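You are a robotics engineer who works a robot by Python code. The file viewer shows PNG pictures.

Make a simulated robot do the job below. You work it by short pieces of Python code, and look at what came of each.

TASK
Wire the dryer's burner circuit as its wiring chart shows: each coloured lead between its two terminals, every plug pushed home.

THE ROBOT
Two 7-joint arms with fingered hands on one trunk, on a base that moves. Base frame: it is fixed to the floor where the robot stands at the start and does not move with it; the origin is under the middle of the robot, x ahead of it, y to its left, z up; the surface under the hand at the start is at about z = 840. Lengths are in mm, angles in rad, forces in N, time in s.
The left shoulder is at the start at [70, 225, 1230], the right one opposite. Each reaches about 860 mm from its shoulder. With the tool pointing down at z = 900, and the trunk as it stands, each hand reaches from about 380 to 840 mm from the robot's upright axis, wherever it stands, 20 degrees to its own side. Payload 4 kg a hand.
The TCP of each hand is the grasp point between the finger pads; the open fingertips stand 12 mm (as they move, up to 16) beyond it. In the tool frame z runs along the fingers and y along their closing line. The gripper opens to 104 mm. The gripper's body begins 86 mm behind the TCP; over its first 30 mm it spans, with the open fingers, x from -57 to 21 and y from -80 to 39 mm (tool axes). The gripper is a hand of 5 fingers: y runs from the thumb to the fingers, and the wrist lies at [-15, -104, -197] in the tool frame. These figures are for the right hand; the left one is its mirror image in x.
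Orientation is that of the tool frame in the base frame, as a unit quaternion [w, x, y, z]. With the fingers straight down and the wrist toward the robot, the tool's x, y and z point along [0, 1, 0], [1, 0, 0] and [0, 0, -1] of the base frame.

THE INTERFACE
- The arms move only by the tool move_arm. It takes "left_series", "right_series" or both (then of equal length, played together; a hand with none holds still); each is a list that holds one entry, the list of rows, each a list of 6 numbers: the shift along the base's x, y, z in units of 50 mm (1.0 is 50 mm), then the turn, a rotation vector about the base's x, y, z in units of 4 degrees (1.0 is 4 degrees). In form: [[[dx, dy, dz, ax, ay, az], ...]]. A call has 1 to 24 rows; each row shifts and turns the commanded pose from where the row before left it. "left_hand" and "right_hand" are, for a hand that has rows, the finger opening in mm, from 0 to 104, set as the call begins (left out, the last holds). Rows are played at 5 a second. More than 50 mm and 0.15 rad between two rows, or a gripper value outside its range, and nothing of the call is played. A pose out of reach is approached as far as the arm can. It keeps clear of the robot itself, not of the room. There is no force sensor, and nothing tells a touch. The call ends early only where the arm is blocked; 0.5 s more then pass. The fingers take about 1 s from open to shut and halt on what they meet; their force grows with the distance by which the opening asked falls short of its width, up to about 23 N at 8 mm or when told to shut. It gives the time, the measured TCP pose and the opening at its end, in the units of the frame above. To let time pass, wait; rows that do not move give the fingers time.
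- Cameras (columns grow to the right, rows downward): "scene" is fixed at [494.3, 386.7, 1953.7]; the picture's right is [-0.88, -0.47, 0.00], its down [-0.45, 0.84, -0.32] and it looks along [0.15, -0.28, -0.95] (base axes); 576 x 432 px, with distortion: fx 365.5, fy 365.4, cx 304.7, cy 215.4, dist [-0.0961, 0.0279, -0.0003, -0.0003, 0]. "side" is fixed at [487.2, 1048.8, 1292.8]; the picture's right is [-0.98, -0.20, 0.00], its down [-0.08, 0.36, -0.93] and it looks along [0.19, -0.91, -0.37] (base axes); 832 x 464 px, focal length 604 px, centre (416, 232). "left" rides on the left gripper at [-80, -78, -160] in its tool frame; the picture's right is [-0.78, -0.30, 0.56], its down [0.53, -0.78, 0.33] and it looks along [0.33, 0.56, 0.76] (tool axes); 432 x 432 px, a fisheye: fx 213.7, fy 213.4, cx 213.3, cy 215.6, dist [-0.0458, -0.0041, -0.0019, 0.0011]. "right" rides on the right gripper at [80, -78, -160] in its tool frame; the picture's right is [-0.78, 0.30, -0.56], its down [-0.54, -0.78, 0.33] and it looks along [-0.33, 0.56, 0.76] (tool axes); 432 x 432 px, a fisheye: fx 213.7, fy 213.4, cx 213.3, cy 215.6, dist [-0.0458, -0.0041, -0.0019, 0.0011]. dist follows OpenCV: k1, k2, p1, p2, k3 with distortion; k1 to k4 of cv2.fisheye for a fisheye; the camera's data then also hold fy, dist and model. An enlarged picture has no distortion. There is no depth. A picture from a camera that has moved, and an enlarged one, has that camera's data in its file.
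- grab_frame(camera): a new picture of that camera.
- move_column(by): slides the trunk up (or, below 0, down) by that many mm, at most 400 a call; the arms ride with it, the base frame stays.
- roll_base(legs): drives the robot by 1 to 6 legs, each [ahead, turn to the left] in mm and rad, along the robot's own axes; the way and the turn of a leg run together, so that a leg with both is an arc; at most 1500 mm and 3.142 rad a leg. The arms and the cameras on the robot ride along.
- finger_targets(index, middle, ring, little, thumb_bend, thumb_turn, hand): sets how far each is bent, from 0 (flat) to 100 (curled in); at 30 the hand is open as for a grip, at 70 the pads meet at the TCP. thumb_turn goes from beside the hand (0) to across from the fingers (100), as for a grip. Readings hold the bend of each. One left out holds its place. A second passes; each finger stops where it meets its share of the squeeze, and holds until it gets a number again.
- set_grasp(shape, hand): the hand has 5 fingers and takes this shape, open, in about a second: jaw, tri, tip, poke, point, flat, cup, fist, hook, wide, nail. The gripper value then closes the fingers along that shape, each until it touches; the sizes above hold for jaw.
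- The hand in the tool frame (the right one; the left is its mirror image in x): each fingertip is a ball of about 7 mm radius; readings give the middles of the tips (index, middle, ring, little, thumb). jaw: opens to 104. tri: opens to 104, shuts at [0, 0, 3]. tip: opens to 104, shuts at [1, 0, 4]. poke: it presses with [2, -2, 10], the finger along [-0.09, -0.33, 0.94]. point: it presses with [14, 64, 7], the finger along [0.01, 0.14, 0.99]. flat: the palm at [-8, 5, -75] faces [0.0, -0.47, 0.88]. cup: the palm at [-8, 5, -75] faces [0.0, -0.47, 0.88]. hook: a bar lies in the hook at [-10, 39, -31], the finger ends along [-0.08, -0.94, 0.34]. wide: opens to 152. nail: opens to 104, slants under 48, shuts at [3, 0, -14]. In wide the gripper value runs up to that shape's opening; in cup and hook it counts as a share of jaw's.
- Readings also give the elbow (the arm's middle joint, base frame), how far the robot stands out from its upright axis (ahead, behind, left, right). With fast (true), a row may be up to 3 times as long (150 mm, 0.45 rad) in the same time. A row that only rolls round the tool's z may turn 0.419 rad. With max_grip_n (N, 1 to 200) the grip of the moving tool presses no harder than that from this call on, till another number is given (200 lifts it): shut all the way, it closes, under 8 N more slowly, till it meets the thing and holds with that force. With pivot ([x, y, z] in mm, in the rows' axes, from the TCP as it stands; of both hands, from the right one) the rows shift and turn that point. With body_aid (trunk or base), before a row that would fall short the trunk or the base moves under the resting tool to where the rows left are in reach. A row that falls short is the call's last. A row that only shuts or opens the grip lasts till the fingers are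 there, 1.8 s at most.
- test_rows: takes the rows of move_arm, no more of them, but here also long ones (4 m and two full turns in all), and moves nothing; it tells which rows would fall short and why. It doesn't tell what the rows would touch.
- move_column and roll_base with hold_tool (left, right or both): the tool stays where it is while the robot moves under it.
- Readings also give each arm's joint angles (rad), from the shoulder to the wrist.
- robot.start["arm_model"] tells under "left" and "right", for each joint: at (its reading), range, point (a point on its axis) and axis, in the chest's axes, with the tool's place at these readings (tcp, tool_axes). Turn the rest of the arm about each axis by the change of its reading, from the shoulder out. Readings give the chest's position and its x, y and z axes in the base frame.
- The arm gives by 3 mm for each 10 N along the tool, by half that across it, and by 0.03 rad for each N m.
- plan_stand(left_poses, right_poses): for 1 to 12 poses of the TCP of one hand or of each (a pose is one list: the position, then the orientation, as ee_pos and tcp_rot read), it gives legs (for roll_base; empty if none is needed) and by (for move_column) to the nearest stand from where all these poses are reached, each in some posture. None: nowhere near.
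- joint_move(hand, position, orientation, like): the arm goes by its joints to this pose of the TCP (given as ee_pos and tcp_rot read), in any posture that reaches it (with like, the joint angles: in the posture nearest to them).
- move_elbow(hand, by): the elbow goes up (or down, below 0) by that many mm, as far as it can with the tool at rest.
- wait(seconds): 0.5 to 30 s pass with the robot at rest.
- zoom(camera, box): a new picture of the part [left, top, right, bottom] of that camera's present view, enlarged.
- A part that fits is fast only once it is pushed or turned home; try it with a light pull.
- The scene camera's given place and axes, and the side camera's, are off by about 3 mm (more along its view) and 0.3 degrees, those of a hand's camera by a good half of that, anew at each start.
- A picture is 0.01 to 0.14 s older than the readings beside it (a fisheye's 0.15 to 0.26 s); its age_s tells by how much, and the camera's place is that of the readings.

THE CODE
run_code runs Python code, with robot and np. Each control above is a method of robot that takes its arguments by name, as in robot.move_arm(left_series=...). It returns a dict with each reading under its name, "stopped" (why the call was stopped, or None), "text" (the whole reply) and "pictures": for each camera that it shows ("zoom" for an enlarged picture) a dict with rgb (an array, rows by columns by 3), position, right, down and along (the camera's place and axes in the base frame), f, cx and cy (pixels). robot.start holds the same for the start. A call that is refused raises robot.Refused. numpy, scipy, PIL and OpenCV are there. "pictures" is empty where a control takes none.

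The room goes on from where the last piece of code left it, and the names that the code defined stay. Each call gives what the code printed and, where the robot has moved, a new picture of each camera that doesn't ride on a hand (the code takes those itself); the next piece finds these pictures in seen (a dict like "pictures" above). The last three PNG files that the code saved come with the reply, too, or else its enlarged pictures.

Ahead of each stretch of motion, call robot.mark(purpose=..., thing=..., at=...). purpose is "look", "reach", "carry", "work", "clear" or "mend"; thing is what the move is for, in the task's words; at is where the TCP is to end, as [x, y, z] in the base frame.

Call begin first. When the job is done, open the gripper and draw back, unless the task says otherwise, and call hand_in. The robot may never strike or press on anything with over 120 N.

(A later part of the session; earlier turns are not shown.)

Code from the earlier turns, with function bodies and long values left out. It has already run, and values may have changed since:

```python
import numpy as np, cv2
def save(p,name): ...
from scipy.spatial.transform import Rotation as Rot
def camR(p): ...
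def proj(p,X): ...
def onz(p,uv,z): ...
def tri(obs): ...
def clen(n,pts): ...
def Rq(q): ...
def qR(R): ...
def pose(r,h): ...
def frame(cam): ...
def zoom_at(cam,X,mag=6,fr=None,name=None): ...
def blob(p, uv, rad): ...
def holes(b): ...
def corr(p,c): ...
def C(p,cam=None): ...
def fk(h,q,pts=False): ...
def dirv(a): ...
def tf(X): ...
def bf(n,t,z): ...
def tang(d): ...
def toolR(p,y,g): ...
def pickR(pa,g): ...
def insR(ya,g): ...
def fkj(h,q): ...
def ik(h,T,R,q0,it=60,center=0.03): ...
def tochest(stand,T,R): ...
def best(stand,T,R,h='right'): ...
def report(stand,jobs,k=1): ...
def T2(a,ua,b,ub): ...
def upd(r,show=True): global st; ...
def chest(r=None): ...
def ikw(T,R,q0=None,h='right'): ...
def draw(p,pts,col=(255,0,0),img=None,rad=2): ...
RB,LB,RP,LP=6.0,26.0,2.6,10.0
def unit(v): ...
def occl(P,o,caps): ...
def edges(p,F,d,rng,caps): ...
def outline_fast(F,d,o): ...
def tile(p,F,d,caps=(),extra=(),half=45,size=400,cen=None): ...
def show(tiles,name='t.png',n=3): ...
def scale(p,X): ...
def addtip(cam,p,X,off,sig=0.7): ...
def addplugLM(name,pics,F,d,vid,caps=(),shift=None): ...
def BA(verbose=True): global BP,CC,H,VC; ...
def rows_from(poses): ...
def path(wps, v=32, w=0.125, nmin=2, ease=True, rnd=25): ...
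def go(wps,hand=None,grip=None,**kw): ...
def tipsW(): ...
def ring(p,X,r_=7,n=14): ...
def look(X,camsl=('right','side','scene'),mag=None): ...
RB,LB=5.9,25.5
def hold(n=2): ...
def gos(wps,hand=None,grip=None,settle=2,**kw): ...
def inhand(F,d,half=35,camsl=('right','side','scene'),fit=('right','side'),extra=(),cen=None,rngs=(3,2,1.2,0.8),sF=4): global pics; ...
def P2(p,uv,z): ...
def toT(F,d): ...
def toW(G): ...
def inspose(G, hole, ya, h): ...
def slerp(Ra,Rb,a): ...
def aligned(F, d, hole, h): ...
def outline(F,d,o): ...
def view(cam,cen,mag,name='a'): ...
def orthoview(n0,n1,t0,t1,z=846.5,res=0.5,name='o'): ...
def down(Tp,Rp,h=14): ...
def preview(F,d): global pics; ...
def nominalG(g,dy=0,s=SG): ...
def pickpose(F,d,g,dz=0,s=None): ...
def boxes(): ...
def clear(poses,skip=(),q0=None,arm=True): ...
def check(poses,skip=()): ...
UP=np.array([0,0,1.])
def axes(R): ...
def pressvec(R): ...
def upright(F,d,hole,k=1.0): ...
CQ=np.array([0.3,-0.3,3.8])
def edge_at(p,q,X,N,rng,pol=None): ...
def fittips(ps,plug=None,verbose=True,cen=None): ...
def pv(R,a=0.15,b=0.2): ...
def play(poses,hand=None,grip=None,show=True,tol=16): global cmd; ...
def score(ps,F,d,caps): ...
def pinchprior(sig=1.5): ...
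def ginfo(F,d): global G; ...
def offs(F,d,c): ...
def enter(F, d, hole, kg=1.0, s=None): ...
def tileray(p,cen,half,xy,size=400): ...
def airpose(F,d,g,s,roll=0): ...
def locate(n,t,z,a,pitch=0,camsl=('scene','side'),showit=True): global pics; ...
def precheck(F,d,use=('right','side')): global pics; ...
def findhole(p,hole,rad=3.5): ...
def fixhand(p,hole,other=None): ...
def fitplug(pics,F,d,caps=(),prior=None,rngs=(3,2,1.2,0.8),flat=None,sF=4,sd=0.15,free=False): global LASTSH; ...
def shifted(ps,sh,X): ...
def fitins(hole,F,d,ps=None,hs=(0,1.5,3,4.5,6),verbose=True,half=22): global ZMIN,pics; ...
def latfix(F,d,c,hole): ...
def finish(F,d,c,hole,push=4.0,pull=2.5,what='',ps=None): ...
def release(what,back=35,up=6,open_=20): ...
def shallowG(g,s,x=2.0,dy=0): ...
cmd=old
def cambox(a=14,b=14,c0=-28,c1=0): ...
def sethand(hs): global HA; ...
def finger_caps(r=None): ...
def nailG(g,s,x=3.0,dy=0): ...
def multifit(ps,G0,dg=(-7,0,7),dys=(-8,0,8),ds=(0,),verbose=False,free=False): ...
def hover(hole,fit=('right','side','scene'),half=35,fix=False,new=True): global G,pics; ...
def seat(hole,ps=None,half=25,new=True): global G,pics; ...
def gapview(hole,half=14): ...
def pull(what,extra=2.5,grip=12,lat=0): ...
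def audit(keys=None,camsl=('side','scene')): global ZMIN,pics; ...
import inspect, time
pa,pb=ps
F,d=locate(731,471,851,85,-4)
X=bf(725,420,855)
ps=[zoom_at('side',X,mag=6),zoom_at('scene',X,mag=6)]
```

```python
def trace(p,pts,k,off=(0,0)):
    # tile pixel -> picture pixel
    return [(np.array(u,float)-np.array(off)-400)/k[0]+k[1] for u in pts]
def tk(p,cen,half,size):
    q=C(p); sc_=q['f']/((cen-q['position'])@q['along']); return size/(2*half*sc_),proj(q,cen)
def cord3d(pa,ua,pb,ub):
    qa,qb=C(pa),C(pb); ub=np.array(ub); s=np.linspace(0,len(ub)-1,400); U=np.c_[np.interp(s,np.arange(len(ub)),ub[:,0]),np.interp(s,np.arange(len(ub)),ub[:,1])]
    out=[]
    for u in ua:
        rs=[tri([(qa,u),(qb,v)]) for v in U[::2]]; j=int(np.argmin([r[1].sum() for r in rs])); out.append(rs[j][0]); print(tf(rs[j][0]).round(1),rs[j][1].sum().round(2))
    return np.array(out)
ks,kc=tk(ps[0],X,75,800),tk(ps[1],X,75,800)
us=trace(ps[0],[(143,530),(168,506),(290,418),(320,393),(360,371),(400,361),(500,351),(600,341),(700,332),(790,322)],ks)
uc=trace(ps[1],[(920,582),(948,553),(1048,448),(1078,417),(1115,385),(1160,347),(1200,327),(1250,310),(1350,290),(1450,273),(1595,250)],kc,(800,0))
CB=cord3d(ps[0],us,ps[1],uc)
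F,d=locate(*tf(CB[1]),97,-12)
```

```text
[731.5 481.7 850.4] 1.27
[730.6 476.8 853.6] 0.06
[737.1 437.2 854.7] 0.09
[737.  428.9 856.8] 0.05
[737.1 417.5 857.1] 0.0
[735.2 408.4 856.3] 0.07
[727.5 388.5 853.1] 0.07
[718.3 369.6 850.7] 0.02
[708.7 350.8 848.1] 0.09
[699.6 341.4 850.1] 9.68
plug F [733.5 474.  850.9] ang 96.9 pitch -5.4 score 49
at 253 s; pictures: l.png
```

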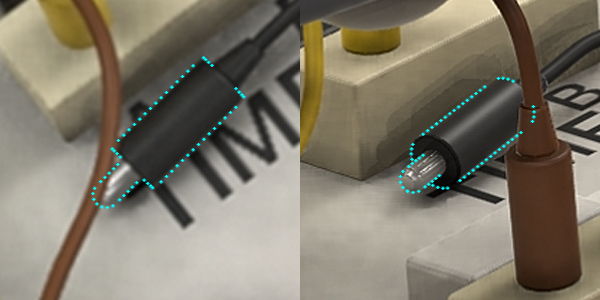

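```python
cp=bf(733.0,402,855.0)
def cordpose(cp,az,g,roll,pit=0):
    d_=dirv(az)*np.cos(np.radians(pit))+UP*np.sin(np.radians(pit)); return airpose(cp,d_,g,0,roll)
for az in(72,82,92):
  for g in(60,75,90):
    for roll in(0,-8):
        print(az,g,roll,end=' '); clear([cordpose(cp,az,g,roll)])
```

```text
72 60 0 rows 1 ik 0.0 margin 0.65 | plug SUPPLY_A:-7(rpip,0), SUPPLY:-3(rpip,0), TIMER:4(itip,0), STATc:7(tip,0)
72 60 -8 rows 1 ik 0.0 margin 0.62 | plug SUPPLY_A:-5(rpip,0), SUPPLY:2(rpip,0), TIMER:4(itip,0), STATc:4(tip,0)
72 75 0 rows 1 ik 0.0 margin 0.64 | plug SUPPLY_A:-3(rpip,0), TIMER:4(itip,0), SUPPLY:8(rpip,0), STATc:9(tip,0)
72 75 -8 rows 1 ik 0.0 margin 0.62 | plug SUPPLY_A:-1(rpip,0), TIMER:4(itip,0), STATc:5(tip,0), SUPPLY:12(rpip,0)
72 90 0 rows 1 ik 0.0 margin 0.61 | plug SUPPLY_A:-2(lpip,0), TIMER:3(idip,0), STATc:10(tip,0), SUPPLY:16(rpip,0)
72 90 -8 rows 1 ik 0.0 margin 0.61 | TIMER:3(idip,0), plug SUPPLY_A:5(lpip,0), STATc:7(tip,0), table:20(tip,0)
82 60 0 rows 1 ik 0.0 margin 0.72 | plug SUPPLY_A:-5(rpip,0), SUPPLY:-3(rpip,0), TIMER:2(itip,0), STATc:7(tip,0)
82 60 -8 rows 1 ik 0.0 margin 0.72 | plug SUPPLY_A:-5(rpip,0), SUPPLY:1(lpip,0), TIMER:2(itip,0), STATc:4(tip,0)
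82 75 0 rows 1 ik 0.0 margin 0.68 | plug SUPPLY_A:-8(lpip,0), TIMER:2(itip,0), SUPPLY:8(rpip,0), STATc:9(tip,0)
82 75 -8 rows 1 ik 0.0 margin 0.66 | plug SUPPLY_A:-4(lpip,0), TIMER:2(itip,0), STATc:5(tip,0), SUPPLY:12(rpip,0)
82 90 0 rows 1 ik 0.0 margin 0.64 | plug SUPPLY_A:-7(lpip,0), TIMER:-1(idip,0), STATc:10(tip,0), SUPPLY:17(rpip,0)
82 90 -8 rows 1 ik 0.0 margin 0.63 | plug SUPPLY_A:-3(lpip,0), TIMER:1(idip,0), STATc:6(tip,0), table:20(tip,0)
92 60 0 rows 1 ik 0.0 margin 0.81 | plug SUPPLY_A:-8(lpip,0), SUPPLY:-3(rpip,0), TIMER:0(itip,0), SUPPLYc:4(rpip,0)
92 60 -8 rows 1 ik 0.0 margin 0.85 | plug SUPPLY_A:-8(lpip,0), TIMER:0(itip,0), SUPPLY:1(lpip,0), STATc:5(tip,0)
92 75 0 rows 1 ik 0.0 margin 0.73 | plug SUPPLY_A:-8(lpip,0), TIMER:-0(idip,0), SUPPLY:8(rpip,0), STATc:9(tip,0)
92 75 -8 rows 1 ik 0.0 margin 0.72 | plug SUPPLY_A:-8(lpip,0), TIMER:0(itip,0), STATc:6(tip,0), SUPPLY:12(rpip,0)
92 90 0 rows 1 ik 0.0 margin 0.68 | TIMER:-4(idip,0), plug SUPPLY_A:-2(lpip,0), STATc:9(tip,0), SUPPLY:19(rpip,0)
92 90 -8 rows 1 ik 0.0 margin 0.67 | plug SUPPLY_A:-2(lpip,0), TIMER:-1(idip,0), STATc:6(tip,0), table:20(tip,0)
at 253 s; pictures: none, as the robot has not moved
```

```python
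for cp_ in(bf(733.0,402,855.0),bf(731.0,397,854.3)):
 for az in(62,70):
  for g in(90,100,108):
    for roll in(-4,-8):
        print(tf(cp_).round(),az,g,roll,end=' '); clear([cordpose(cp_,az,g,roll)])
```

```text
[733. 402. 855.] 62 90 -4 rows 1 ik 0.0 margin 0.57 | plug SUPPLY_A:4(rpip,0), TIMER:6(idip,0), STATc:10(tip,0), SUPPLY:18(rpip,0)
[733. 402. 855.] 62 90 -8 rows 1 ik 0.0 margin 0.57 | TIMER:6(idip,0), plug SUPPLY_A:6(rpip,0), STATc:8(tip,0), table:20(tip,0)
[733. 402. 855.] 62 100 -4 rows 1 ik 0.0 margin 0.52 | TIMER:3(idip,0), plug SUPPLY_A:9(rpip,0), STATc:11(tip,0), table:21(tip,0)
[733. 402. 855.] 62 100 -8 rows 1 ik 0.0 margin 0.52 | TIMER:3(idip,0), STATc:10(tip,0), plug SUPPLY_A:11(rpip,0), table:19(tip,0)
[733. 402. 855.] 62 108 -4 rows 1 ik 0.0 margin 0.47 | TIMER:1(idip,0), STATc:12(tip,0), plug SUPPLY_A:13(lpip,0), table:20(tip,0)
[733. 402. 855.] 62 108 -8 rows 1 ik 0.0 margin 0.48 | TIMER:1(idip,0), STATc:11(tip,0), plug SUPPLY_A:16(rpip,0), table:19(tip,0)
[733. 402. 855.] 70 90 -4 rows 1 ik 0.0 margin 0.6 | plug SUPPLY_A:3(lpip,0), TIMER:3(idip,0), STATc:9(tip,0), SUPPLY:18(rpip,0)
[733. 402. 855.] 70 90 -8 rows 1 ik 0.0 margin 0.6 | TIMER:4(idip,0), plug SUPPLY_A:6(rpip,0), STATc:7(tip,0), table:20(tip,0)
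[733. 402. 855.] 70 100 -4 rows 1 ik 0.0 margin 0.56 | TIMER:1(idip,0), plug SUPPLY_A:6(lpip,0), STATc:10(tip,0), table:21(tip,0)
[733. 402. 855.] 70 100 -8 rows 1 ik 0.0 margin 0.56 | TIMER:1(idip,0), STATc:8(tip,0), plug SUPPLY_A:10(lpip,0), table:19(tip,0)
[733. 402. 855.] 70 108 -4 rows 1 ik 0.0 margin 0.52 | TIMER:-1(idip,0), STATc:10(tip,0), plug SUPPLY_A:12(lpip,0), table:20(tip,0)
[733. 402. 855.] 70 108 -8 rows 1 ik 0.0 margin 0.52 | TIMER:-1(idip,0), STATc:8(tip,0), plug SUPPLY_A:15(lpip,0), table:19(tip,0)
[731. 397. 854.] 62 90 -4 rows 1 ik 0.0 margin 0.57 | plug SUPPLY_A:1(rpip,0), STATc:8(tip,0), TIMER:10(idip,0), SUPPLY:15(mpip,0)
[731. 397. 854.] 62 90 -8 rows 1 ik 0.0 margin 0.58 | plug SUPPLY_A:4(rpip,0), STATc:6(tip,0), TIMER:10(idip,0), SUPPLY:18(mpip,0)
[731. 397. 854.] 62 100 -4 rows 1 ik 0.0 margin 0.52 | plug SUPPLY_A:4(rpip,0), TIMER:8(idip,0), STATc:9(tip,0), SUPPLY:19(mpip,0)
[731. 397. 854.] 62 100 -8 rows 1 ik 0.0 margin 0.53 | plug SUPPLY_A:7(rpip,0), STATc:7(tip,0), TIMER:8(idip,0), table:19(tip,0)
[731. 397. 854.] 62 108 -4 rows 1 ik 0.0 margin 0.48 | TIMER:6(idip,0), plug SUPPLY_A:9(rpip,0), STATc:10(tip,0), table:20(tip,0)
[731. 397. 854.] 62 108 -8 rows 1 ik 0.0 margin 0.48 | TIMER:6(idip,0), STATc:8(tip,0), plug SUPPLY_A:11(rpip,0), table:18(tip,0)
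[731. 397. 854.] 70 90 -4 rows 1 ik 0.0 margin 0.6 | plug SUPPLY_A:0(rpip,0), STATc:7(tip,0), TIMER:8(idip,0), SUPPLY:17(mpip,0)
[731. 397. 854.] 70 90 -8 rows 1 ik 0.0 margin 0.6 | plug SUPPLY_A:2(rpip,0), STATc:5(tip,0), TIMER:8(idip,0), table:19(tip,0)
[731. 397. 854.] 70 100 -4 rows 1 ik 0.0 margin 0.56 | plug SUPPLY_A:5(lpip,0), TIMER:5(idip,0), STATc:7(tip,0), table:20(tip,0)
[731. 397. 854.] 70 100 -8 rows 1 ik 0.0 margin 0.57 | TIMER:5(idip,0), STATc:6(tip,0), plug SUPPLY_A:8(rpip,0), table:19(tip,0)
[731. 397. 854.] 70 108 -4 rows 1 ik 0.0 margin 0.52 | TIMER:3(idip,0), STATc:8(tip,0), plug SUPPLY_A:9(lpip,0), table:20(tip,0)
[731. 397. 854.] 70 108 -8 rows 1 ik 0.0 margin 0.52 | TIMER:3(idip,0), STATc:6(tip,0), plug SUPPLY_A:13(lpip,0), table:18(tip,0)
at 253 s; pictures: none, as the robot has not moved
```

```python
cp=bf(732,400,854.8); Tp,Rp=cordpose(cp,64,98,-5); R0=cmd[1].copy()
W=[(bf(728,555,928),R0),(bf(705,548,975),slerp(R0,Rp,.1)),(bf(695,480,1000),slerp(R0,Rp,.55)),(bf(720,415,950),slerp(R0,Rp,.95)),(Tp+UP*45,Rp),(Tp+UP*16,Rp)]
P=path(W,v=34,w=0.135); c=check(P); assert c>3
robot.mark(purpose='mend',thing='cord of the fallen black plug',at=list(Tp))
play(P[:4]); play(P[4:]+[P[-1]]*2,hand=14); time.sleep(.6)
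r=upd(robot.wait(seconds=0.5)); print(r['right_fingertips'])
pics=look(cp+UP*8); c=fittips([p for p in pics if p['cam']!='scene']); print(tf(c))
X=bf(725,440,890); show([tile(p,None,None,half=100,size=700,cen=X) for p in look(X,('side','scene'),mag=4.5)],'u.png')
```

```text
rows 19 ik 0.0 margin 0.42 | TIMER:8(itip,18), plug SUPPLY_A:10(rpip,18), plug FUSE_A:16(itip,0), STATc:19(ttip,18)
t 256.6 TCP [703.2 538.9 976. ] err [-0.7 -1.2 -1.9] 0.5 tips [1.9, 3.1, 4.3] [-1.3, -6.1, 4.1] q [-0.1  0.2 -0.4  2.  -0.6 -0.9 -0.3]
t 260.4 TCP [735.2 398.  874.8] err [ 3.2 -2.2  0.2] 0.1 tips [0.6, 13.1, 3.7] [0.1, -14.7, 3.6] q [ 0.1  0.2 -0.1  1.7 -0.4 -1.4  0.9]
t 260.9 stop None TCP [735.3 397.9 875. ] gap 14.8 q [ 0.11  0.21 -0.14  1.7  -0.44 -1.44  0.91] elb [ 361.  313. 1021.] chest z 1338.8
[[0.6, 13.1, 3.7], [-8.8, -3.9, -48.7], [-24.7, -6.7, -56.1], [-36.3, -7.8, -61.6], [0.1, -14.7, 3.6]]
tip shift [ 0. -2. -3.] [ 0.1 -0.1] edges 52
[734.81 395.98 868.27]
at 261 s; pictures: scene, side, t.png, u.png
```

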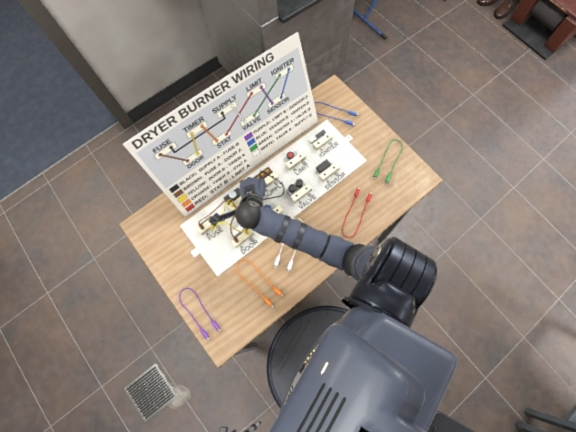

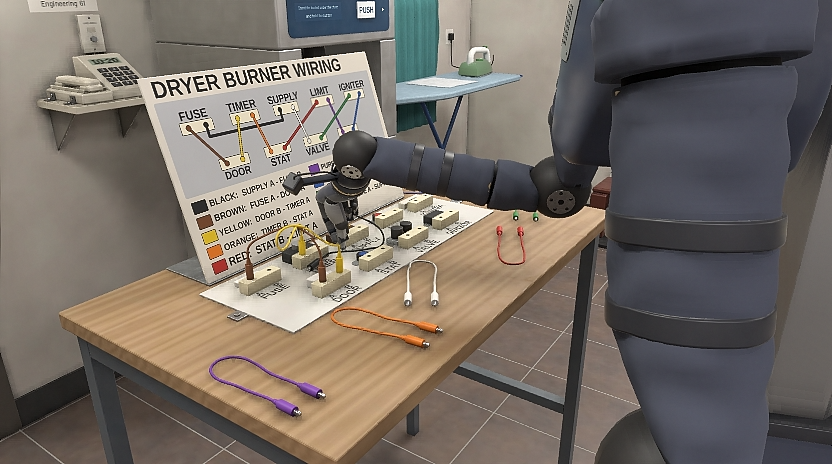

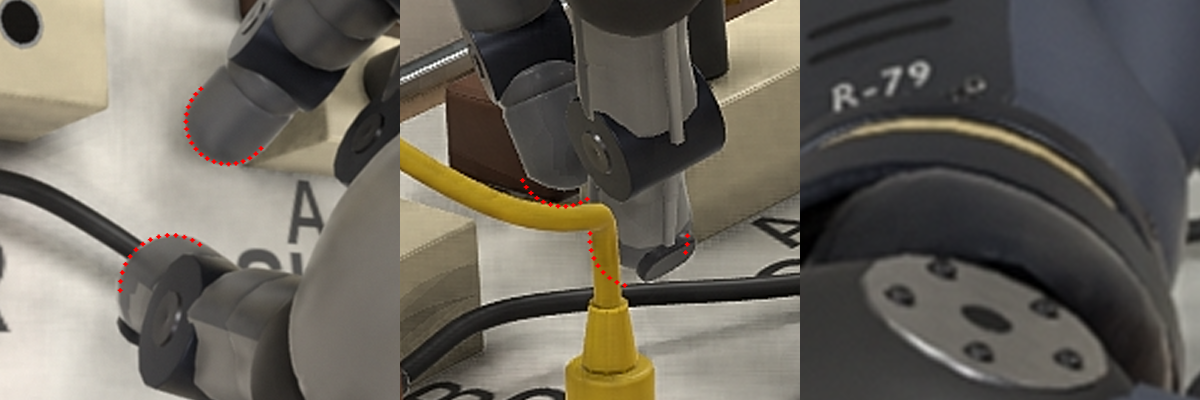

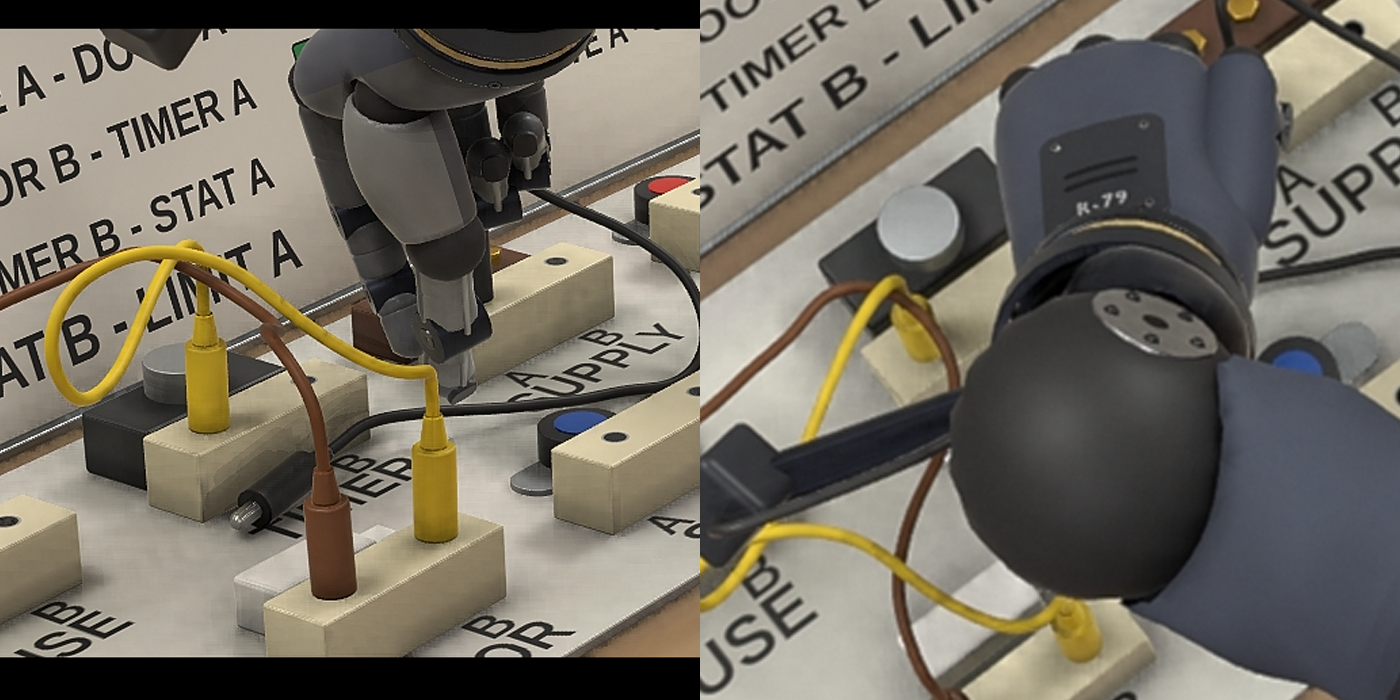

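```python
Tg=Tp-(dirv(0)*2.2-dirv(90)*1.5)
P=[(Tg+UP*9,Rp),(Tg+UP*3,Rp),(Tg,Rp),(Tg,Rp),(Tg,Rp)]; check(P); play(P); time.sleep(.6)
pics=look(cp); tw=tipsW(); print([tf(x).round(1) for x in tw])
def ballpts(p,c_,r_):
    v=unit(C(p)['position']-c_); a=unit(np.cross(v,[0.01,0,1.])); b_=np.cross(v,a); return [c_+r_*(a*np.cos(t)+b_*np.sin(t)) for t in np.arange(24)*np.pi/12]
show([tile(p,None,None,extra=list(CB[2:9])+ballpts(p,tw[0],7)+ballpts(p,tw[1],7.5),half=28,size=650,cen=cp) for p in pics[:2]])
```

```text
rows 5 ik 0.0 margin 0.58 | TIMER:4(idip,2), STATc:7(tip,2), plug SUPPLY_A:9(rpip,1), table:20(tip,2)
t 262.0 TCP [732.1 399.7 859. ] err [ 2.2 -2.1  0.4] 0.1 tips [0.6, 13.1, 3.7] [0.1, -14.7, 3.6] q [ 0.1  0.2 -0.1  1.7 -0.4 -1.4  0.9]
[array([744.1, 393.9, 856.4]), array([719. , 405.6, 854.2])]
at 262 s; pictures: scene, side, t.png
```

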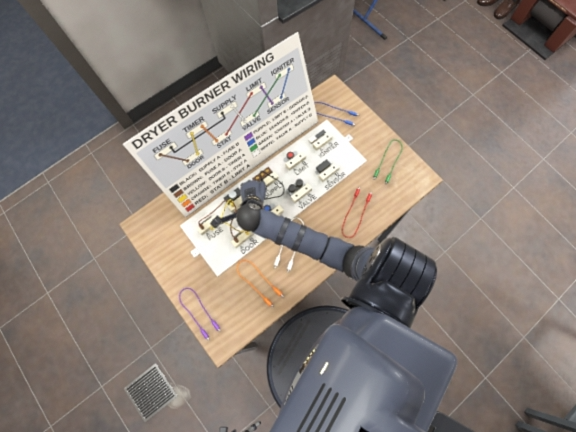

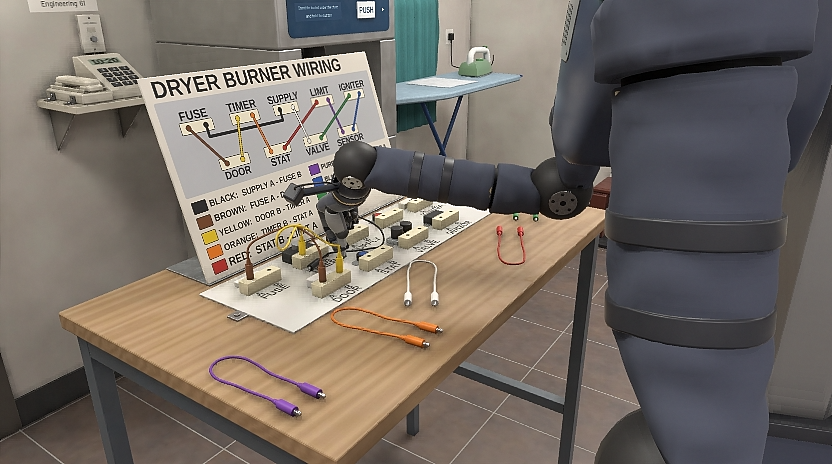

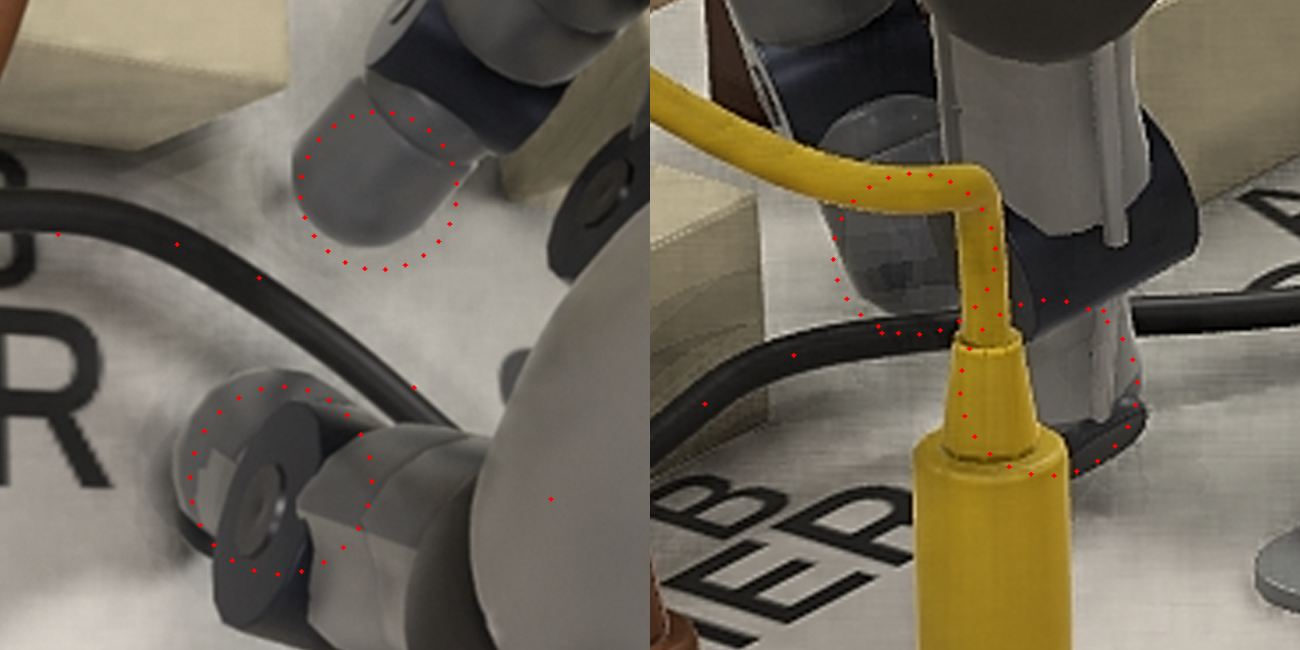

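```python
Tg=Tg-UP*1.4
play([(Tg,Rp)]*2); play(hold(4),hand=0,grip=6)
robot.mark(purpose='mend',thing='lift the black plug by its cord',at=list(Tg+UP*45-dirv(0)*25))
P=path([(Tg+UP*12-dirv(0)*5,Rp),(Tg+UP*40-dirv(0)*22-dirv(90)*12,Rp)],v=12); check(P); play(P+[P[-1]]*2); time.sleep(.6)
X=tipsW()[0]+dirv(90)*35-UP*10; pics=look(X,('right','side','scene'),mag=4.5); show([tile(p,None,None,half=60,size=600,cen=X) for p in pics],'u.png')
```

```text
t 262.5 TCP [732.8 401.1 857.2] err [ 2.9 -0.6 -0. ] 0.1 tips [0.6, 13.1, 3.7] [0.1, -14.7, 3.6] q [ 0.1  0.2 -0.1  1.7 -0.5 -1.4  0.9]
t 264.3 TCP [732.7 401.  857.2] err [ 2.8 -0.7 -0. ] 0.1 tips [0.9, 7.9, 5.9] [-0.4, -7.4, 3.6] q [ 0.1  0.2 -0.1  1.7 -0.5 -1.4  0.9]
rows 6 ik 0.0 margin 0.51 | TIMER:6(idip,0), STATc:8(tip,0), plug SUPPLY_A:10(rpip,0), table:24(tip,0)
t 266.4 TCP [709.8 387.5 897.4] err [ 2.  -2.2  0.2] 0.1 tips [1.2, 4.8, 4.6] [0.2, -8.2, 3.6] q [ 0.   0.2 -0.1  1.8 -0.4 -1.5  0.9]
at 266 s; pictures: scene, side, u.png
```

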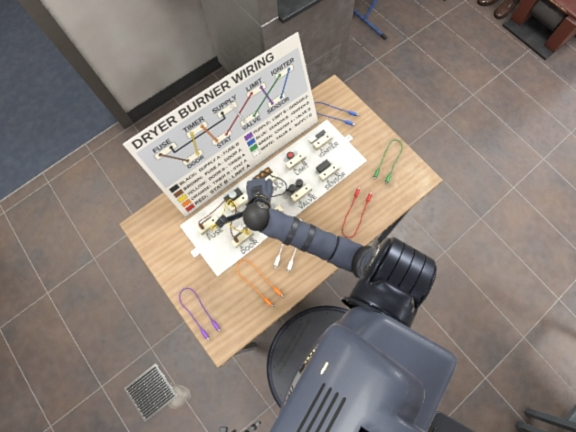

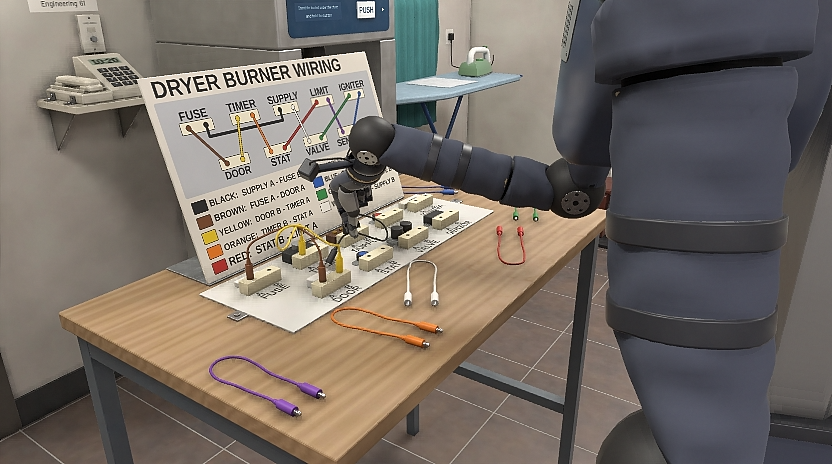

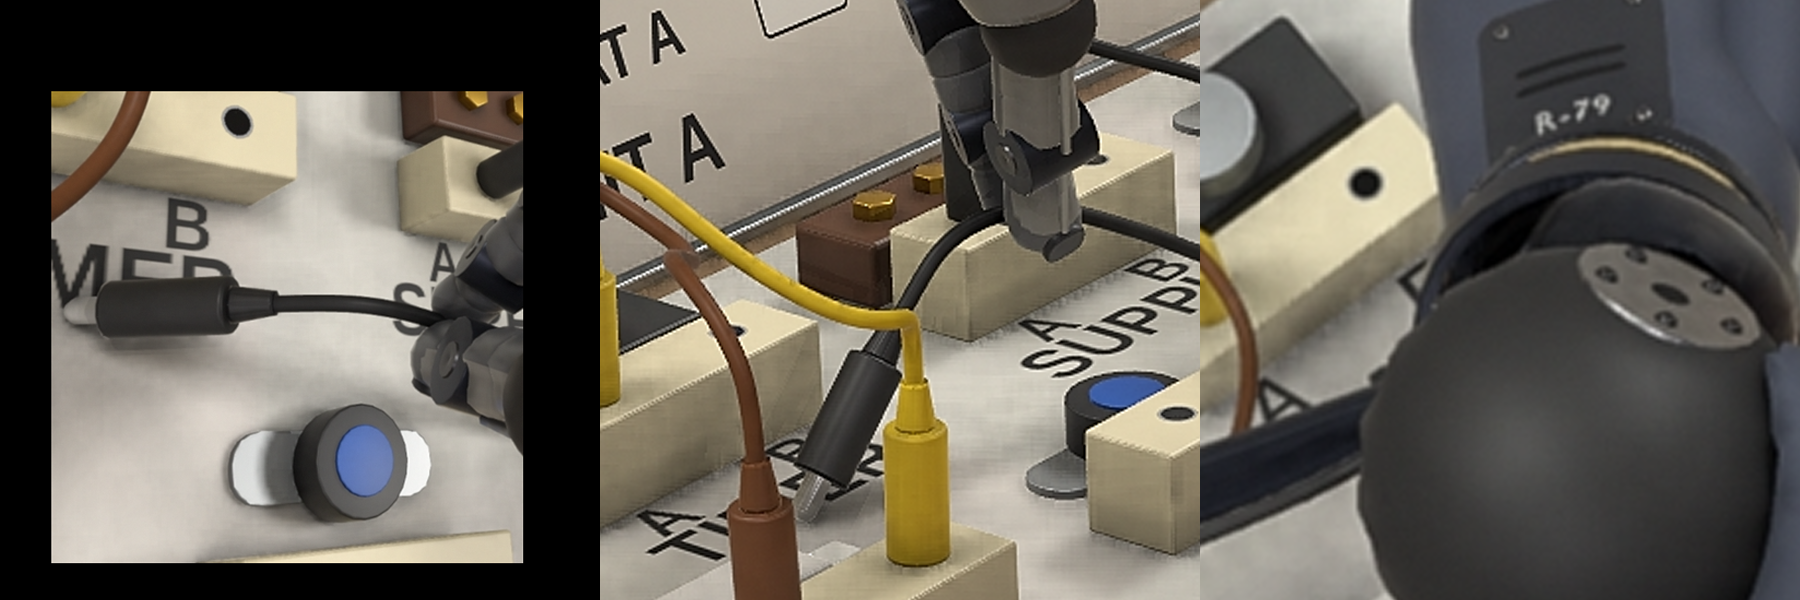

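```python
def tilept(p,u,cen,half,size,off=0):
    k,c_=tk(p,cen,half,size); return (np.array(u,float)-[off,0]-size/2)/k+c_
A_,e1=tri([(C(pics[0]),tilept(pics[0],(66,310),X,60,600)),(C(pics[1]),tilept(pics[1],(805,518),X,60,600,600))])
B_,e2=tri([(C(pics[0]),tilept(pics[0],(275,303),X,60,600)),(C(pics[1]),tilept(pics[1],(890,331),X,60,600,600))])
print(tf(A_).round(1),e1,tf(B_).round(1),e2,np.linalg.norm(A_-B_))
d=unit(A_-B_); F=A_-LP*d
F,d,n,e=fitplug(pics[:2],F,d,caps=finger_caps(),free=True); print(tf(F).round(1),tang(d),np.degrees(np.arcsin(d[2])))
tw=tipsW(); c=(tw[0]+tw[1])/2; print('pinch',tf(c).round(1),'tip rel',tf(F+LP*d-c).round(1),'rear rel',tf(F-LB*d-c).round(1))
show([tile(p,F,d,half=45,size=500,cen=F-20*d) for p in pics[:2]])
Gc=toT(F,d)
```

```text
[717.1 451.7 846.3] [1.54 1.54] [715.4 423.1 877.2] [0.26 0.26] 42.159046829057296
[717.9 443.6 852.3] 82.41327384125952 -50.407352426823536
pinch [708.7 388.2 893.1] tip rel [ 10.1  61.8 -48.5] rear rel [  7.1  39.3 -21.2]
at 266 s; pictures: t.png
```

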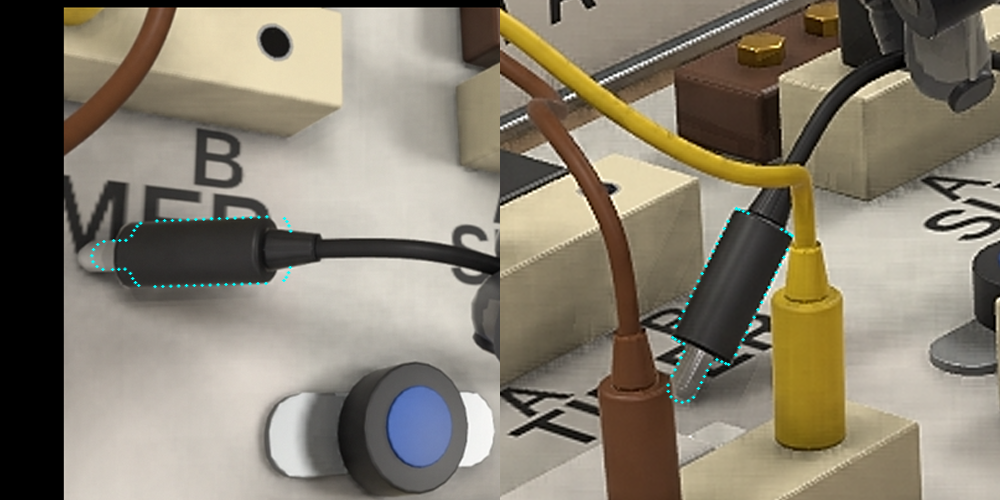

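```python
R0=cmd[1].copy(); Rz=lambda a:Rot.from_rotvec([0,0,np.radians(a)]).as_matrix()
def at(c_,R): return (c_-R@CQ-dirv(0)*2+dirv(90)*1.5,R)
R1=airpose(cp,dirv(64+68),90,0,0)[1]
W=[at(bf(704,388,925),slerp(R0,R1,.12)),at(bf(685,387,945),slerp(R0,R1,.5)),at(bf(660,384,940),R1),at(bf(658,384,918),R1)]
P=path(W,v=18,w=0.11); c_=check(P); assert c_>3
robot.mark(purpose='mend',thing='lean the black plug on the STAT block',at=list(W[-1][0]))
play(P+[P[-1]]*3); time.sleep(1)
tw=tipsW(); c=(tw[0]+tw[1])/2
X=c+dirv(150)*30-UP*35; pics=look(X,('right','side','scene'),mag=4.5); show([tile(p,None,None,half=60,size=600,cen=X) for p in pics],'u.png')
```

```text
rows 15 ik 0.0 margin 0.4 | STATc:33(ttip,0), plug SUPPLY_A:38(mpip,0), STAT:38(ttip,0), SUPPLY:45(itip,0)
t 270.1 TCP [656.2 385.8 921. ] err [-0.2  0.4 -0.8] 0.3 tips [2.1, 3.3, 3.5] [1.0, -6.3, 2.7] q [-0.2  0.8  0.   2.   0.8 -1.  -0.1]
at 270 s; pictures: scene, side, u.png
```

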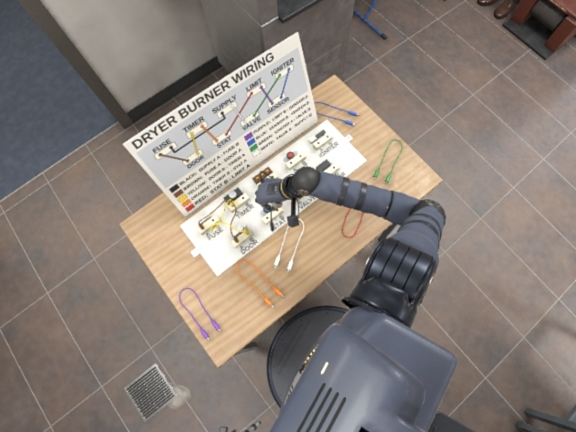

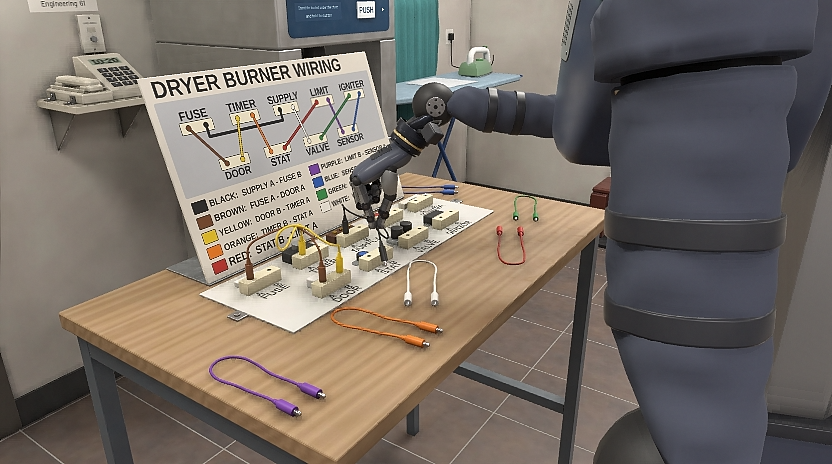

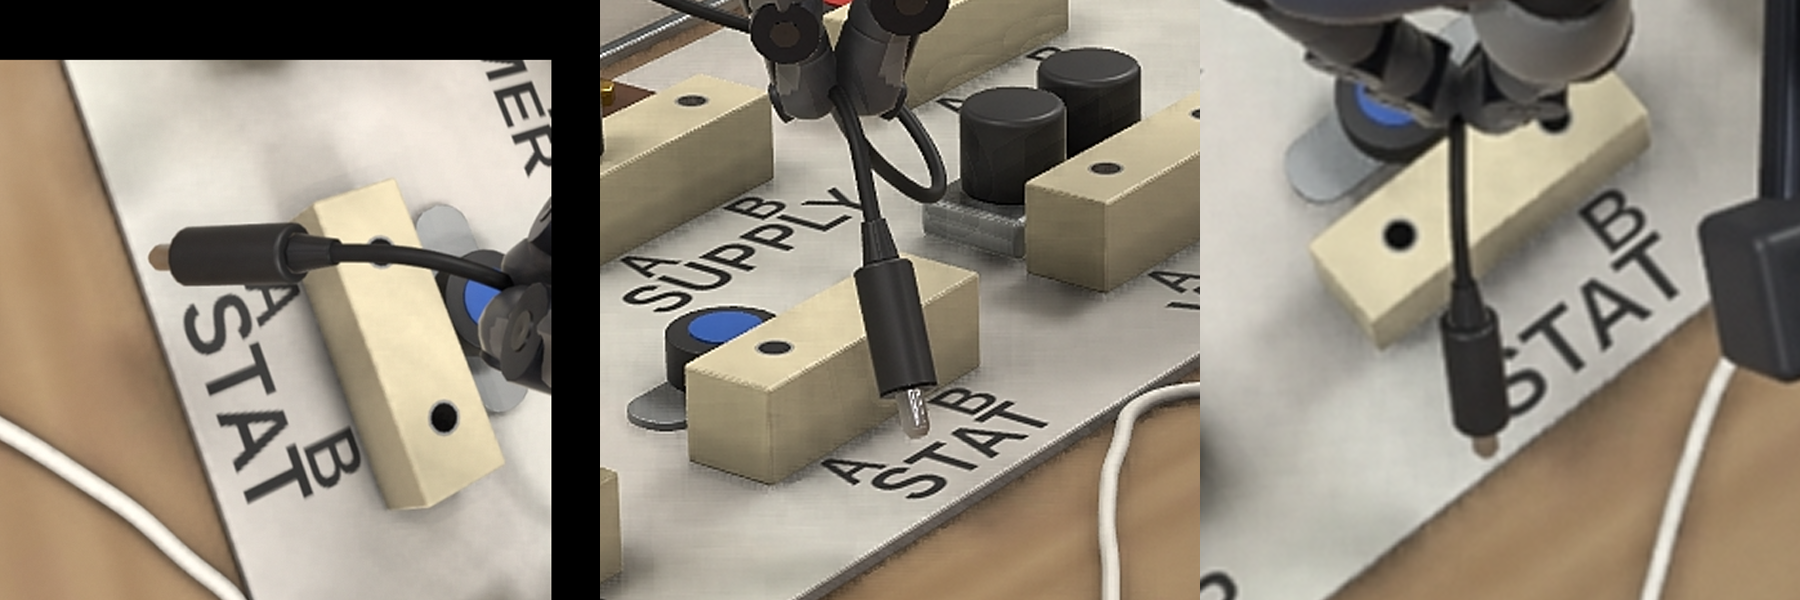

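```python
def tri3(us): return tri([(C(p),tilept(p,u,X,60,600,600*i)) for i,(p,u) in enumerate(zip(pics,us))])
A_,e1=tri3([(150,257),(919,436),(1487,458)]); B_,e2=tri3([(333,252),(875,221),(1464,283)])
d=unit(A_-B_); F=A_-LP*d
F,d,n,e=fitplug(pics,F,d,caps=finger_caps(),free=True); print(tf(F).round(1),tang(d),np.degrees(np.arcsin(d[2])))
print('pinch',tf(c).round(1),'tip',tf(F+LP*d).round(1),'relief end',tf(F-34.5*d).round(1),'rel',tf(F-34.5*d-c).round(1))
```

```text
[614.1 417.6 873. ] 145.21721679370688 -56.24091298972559
pinch [654.1 386.  917.9] tip [609.5 420.8 864.7] relief end [629.8 406.7 901.7] rel [-24.3  20.7 -16.2]
at 270 s; pictures: none, as the robot has not moved
```

```python
T0=cmd[0].copy(); R1=cmd[1].copy(); cn=tf(c)
def rel(n,t,z): return (T0+bf(n,t,z)-c,R1)
W=[rel(664,370,910),rel(666,368,897),rel(678,362,882)]
P=path(W,v=8,rnd=5); c_=check(P); assert c_>3
play(P+[P[-1]]*2); time.sleep(.6)
X=bf(645,390,865); pics=look(X,('right','side','scene'),mag=4.5); show([tile(p,None,None,half=45,size=600,cen=X) for p in pics],'u.png')
```

```text
rows 9 ik 0.0 margin 0.52 | STAT:9(ttip,8), STATc:13(itip,8), plug SUPPLY_A:26(lpip,8), VALVE:44(ttip,8)
t 272.4 TCP [681.5 362.2 886.6] err [1.2 0.7 0.7] 0.3 tips [2.1, 3.3, 3.5] [1.0, -6.3, 2.7] q [-0.2  0.8 -0.   1.8  0.9 -0.9 -0.3]
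at 272 s; pictures: scene, side, u.png
```

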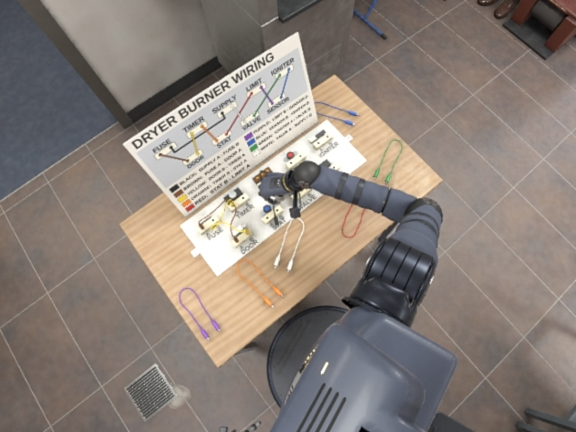

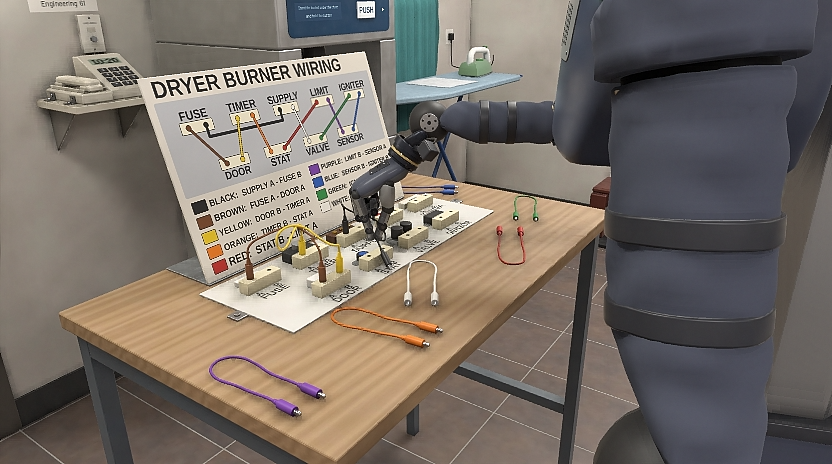

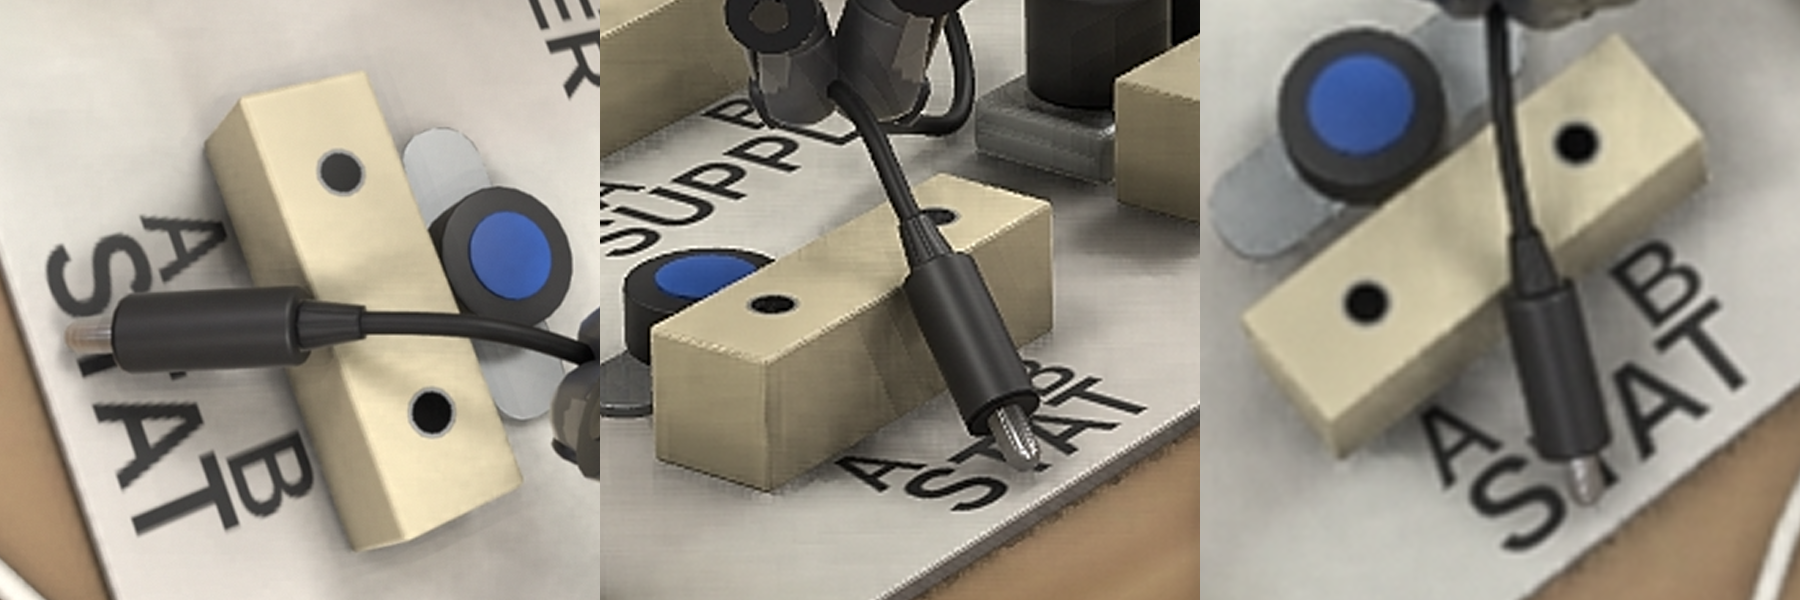

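```python
T0=cmd[0].copy()
robot.mark(purpose='mend',thing='let go of the black cord',at=list(T0+UP*12))
play([(T0,R1)]*3+[(T0+UP*5+dirv(150)*3,R1),(T0+UP*11+dirv(150)*10,R1),(T0+UP*13+dirv(150)*14,R1),(T0+UP*13+dirv(150)*14,R1)],hand=22); time.sleep(.8)
pics=look(X,('right','side','scene'),mag=4.5); show([tile(p,None,None,half=45,size=600,cen=X) for p in pics],'u.png')
```

```text
t 274.6 TCP [669.6 369.1 900.6] err [1.4 0.6 1.7] 0.3 tips [-0.1, 17.7, 3.6] [0.4, -19.2, 3.0] q [-0.2  0.8  0.   1.9  0.9 -1.  -0.2]
at 275 s; pictures: scene, side, u.png
```

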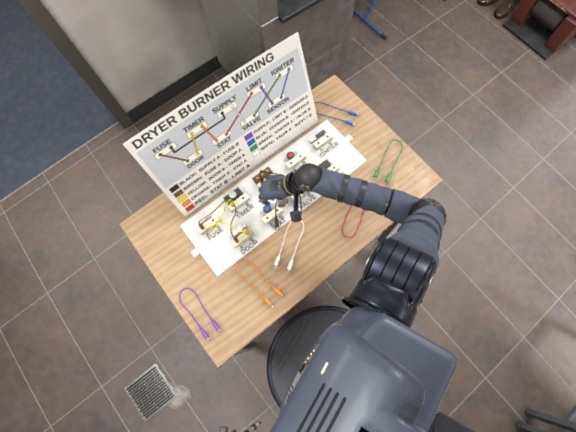

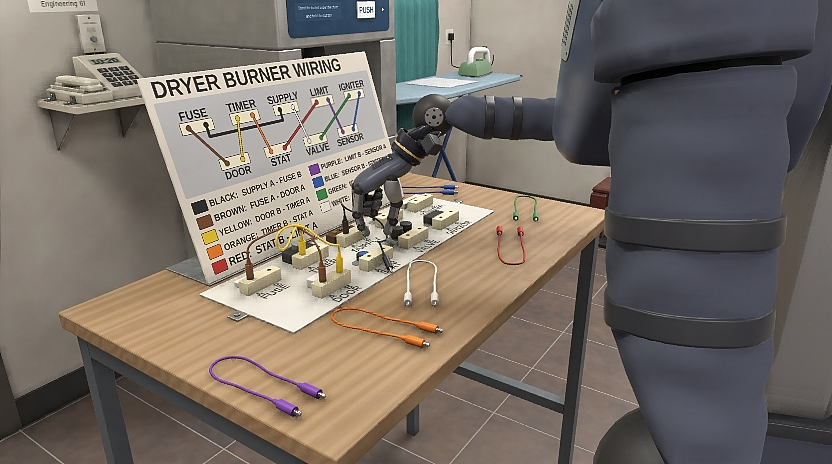

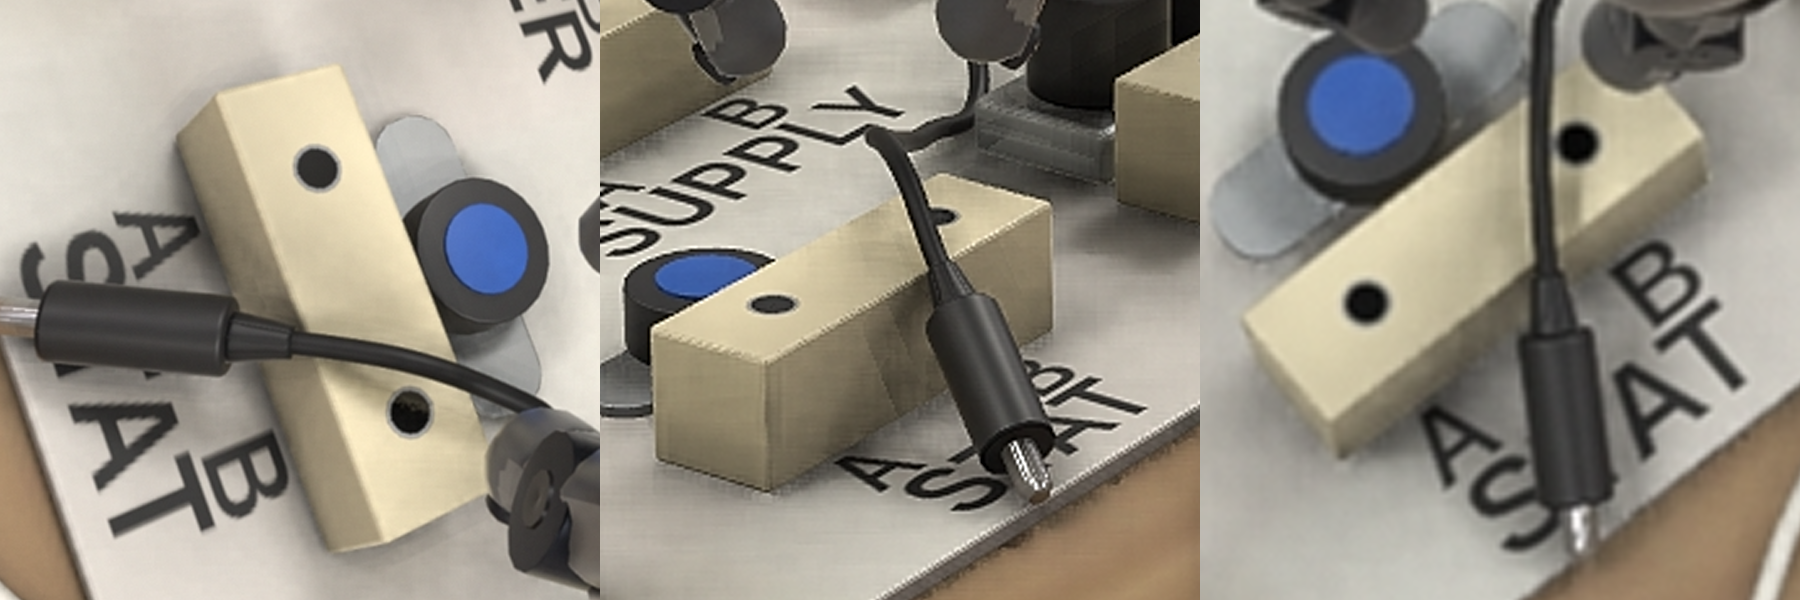

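```python
A_,e1=tri([(C(pics[1]),tilept(pics[1],(1040,500),X,45,600,600)),(C(pics[2]),tilept(pics[2],(1582,555),X,45,600,1200))])
B_,e2=tri([(C(pics[1]),tilept(pics[1],(942,262),X,45,600,600)),(C(pics[2]),tilept(pics[2],(1547,277),X,45,600,1200))])
d=unit(A_-B_); F=A_-LP*d
pics=look(F-10*d); F,d,n,e=fitplug(pics,F,d,caps=finger_caps(),free=True); print(tf(F).round(1),tang(d),np.degrees(np.arcsin(d[2])),n,e)
show([tile(p,F,d,half=28,size=400,cen=F-10*d) for p in pics])
for g in(45,48,52):
  for s in(15,17):
    print(g,s,end=' '); clear([airpose(F,d,g,s,0)])
```

```text
[617.  398.5 850.9] 148.0820400280686 -29.004479837215765 [59, 63, 61] 0.08622967023133074
45 15 rows 1 ik 0.0 margin 0.86 | STAT:-0(idip,0), STATc:16(rpip,0), table:24(idip,0), DOOR:50(ipip,0)
45 17 rows 1 ik 0.0 margin 0.86 | STAT:-0(idip,0), STATc:16(rpip,0), table:25(idip,0), DOOR:52(ipip,0)
48 15 rows 1 ik 0.0 margin 0.81 | STAT:0(idip,0), STATc:17(rpip,0), table:24(idip,0), DOOR:50(ipip,0)
48 17 rows 1 ik 0.0 margin 0.82 | STAT:0(idip,0), STATc:18(rpip,0), table:25(idip,0), DOOR:51(ipip,0)
52 15 rows 1 ik 0.0 margin 0.76 | STAT:1(idip,0), STATc:20(rpip,0), table:25(idip,0), DOOR:48(ipip,0)
52 17 rows 1 ik 0.0 margin 0.76 | STAT:1(idip,0), STATc:21(rpip,0), table:25(idip,0), DOOR:50(ipip,0)
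at 275 s; pictures: t.png
```

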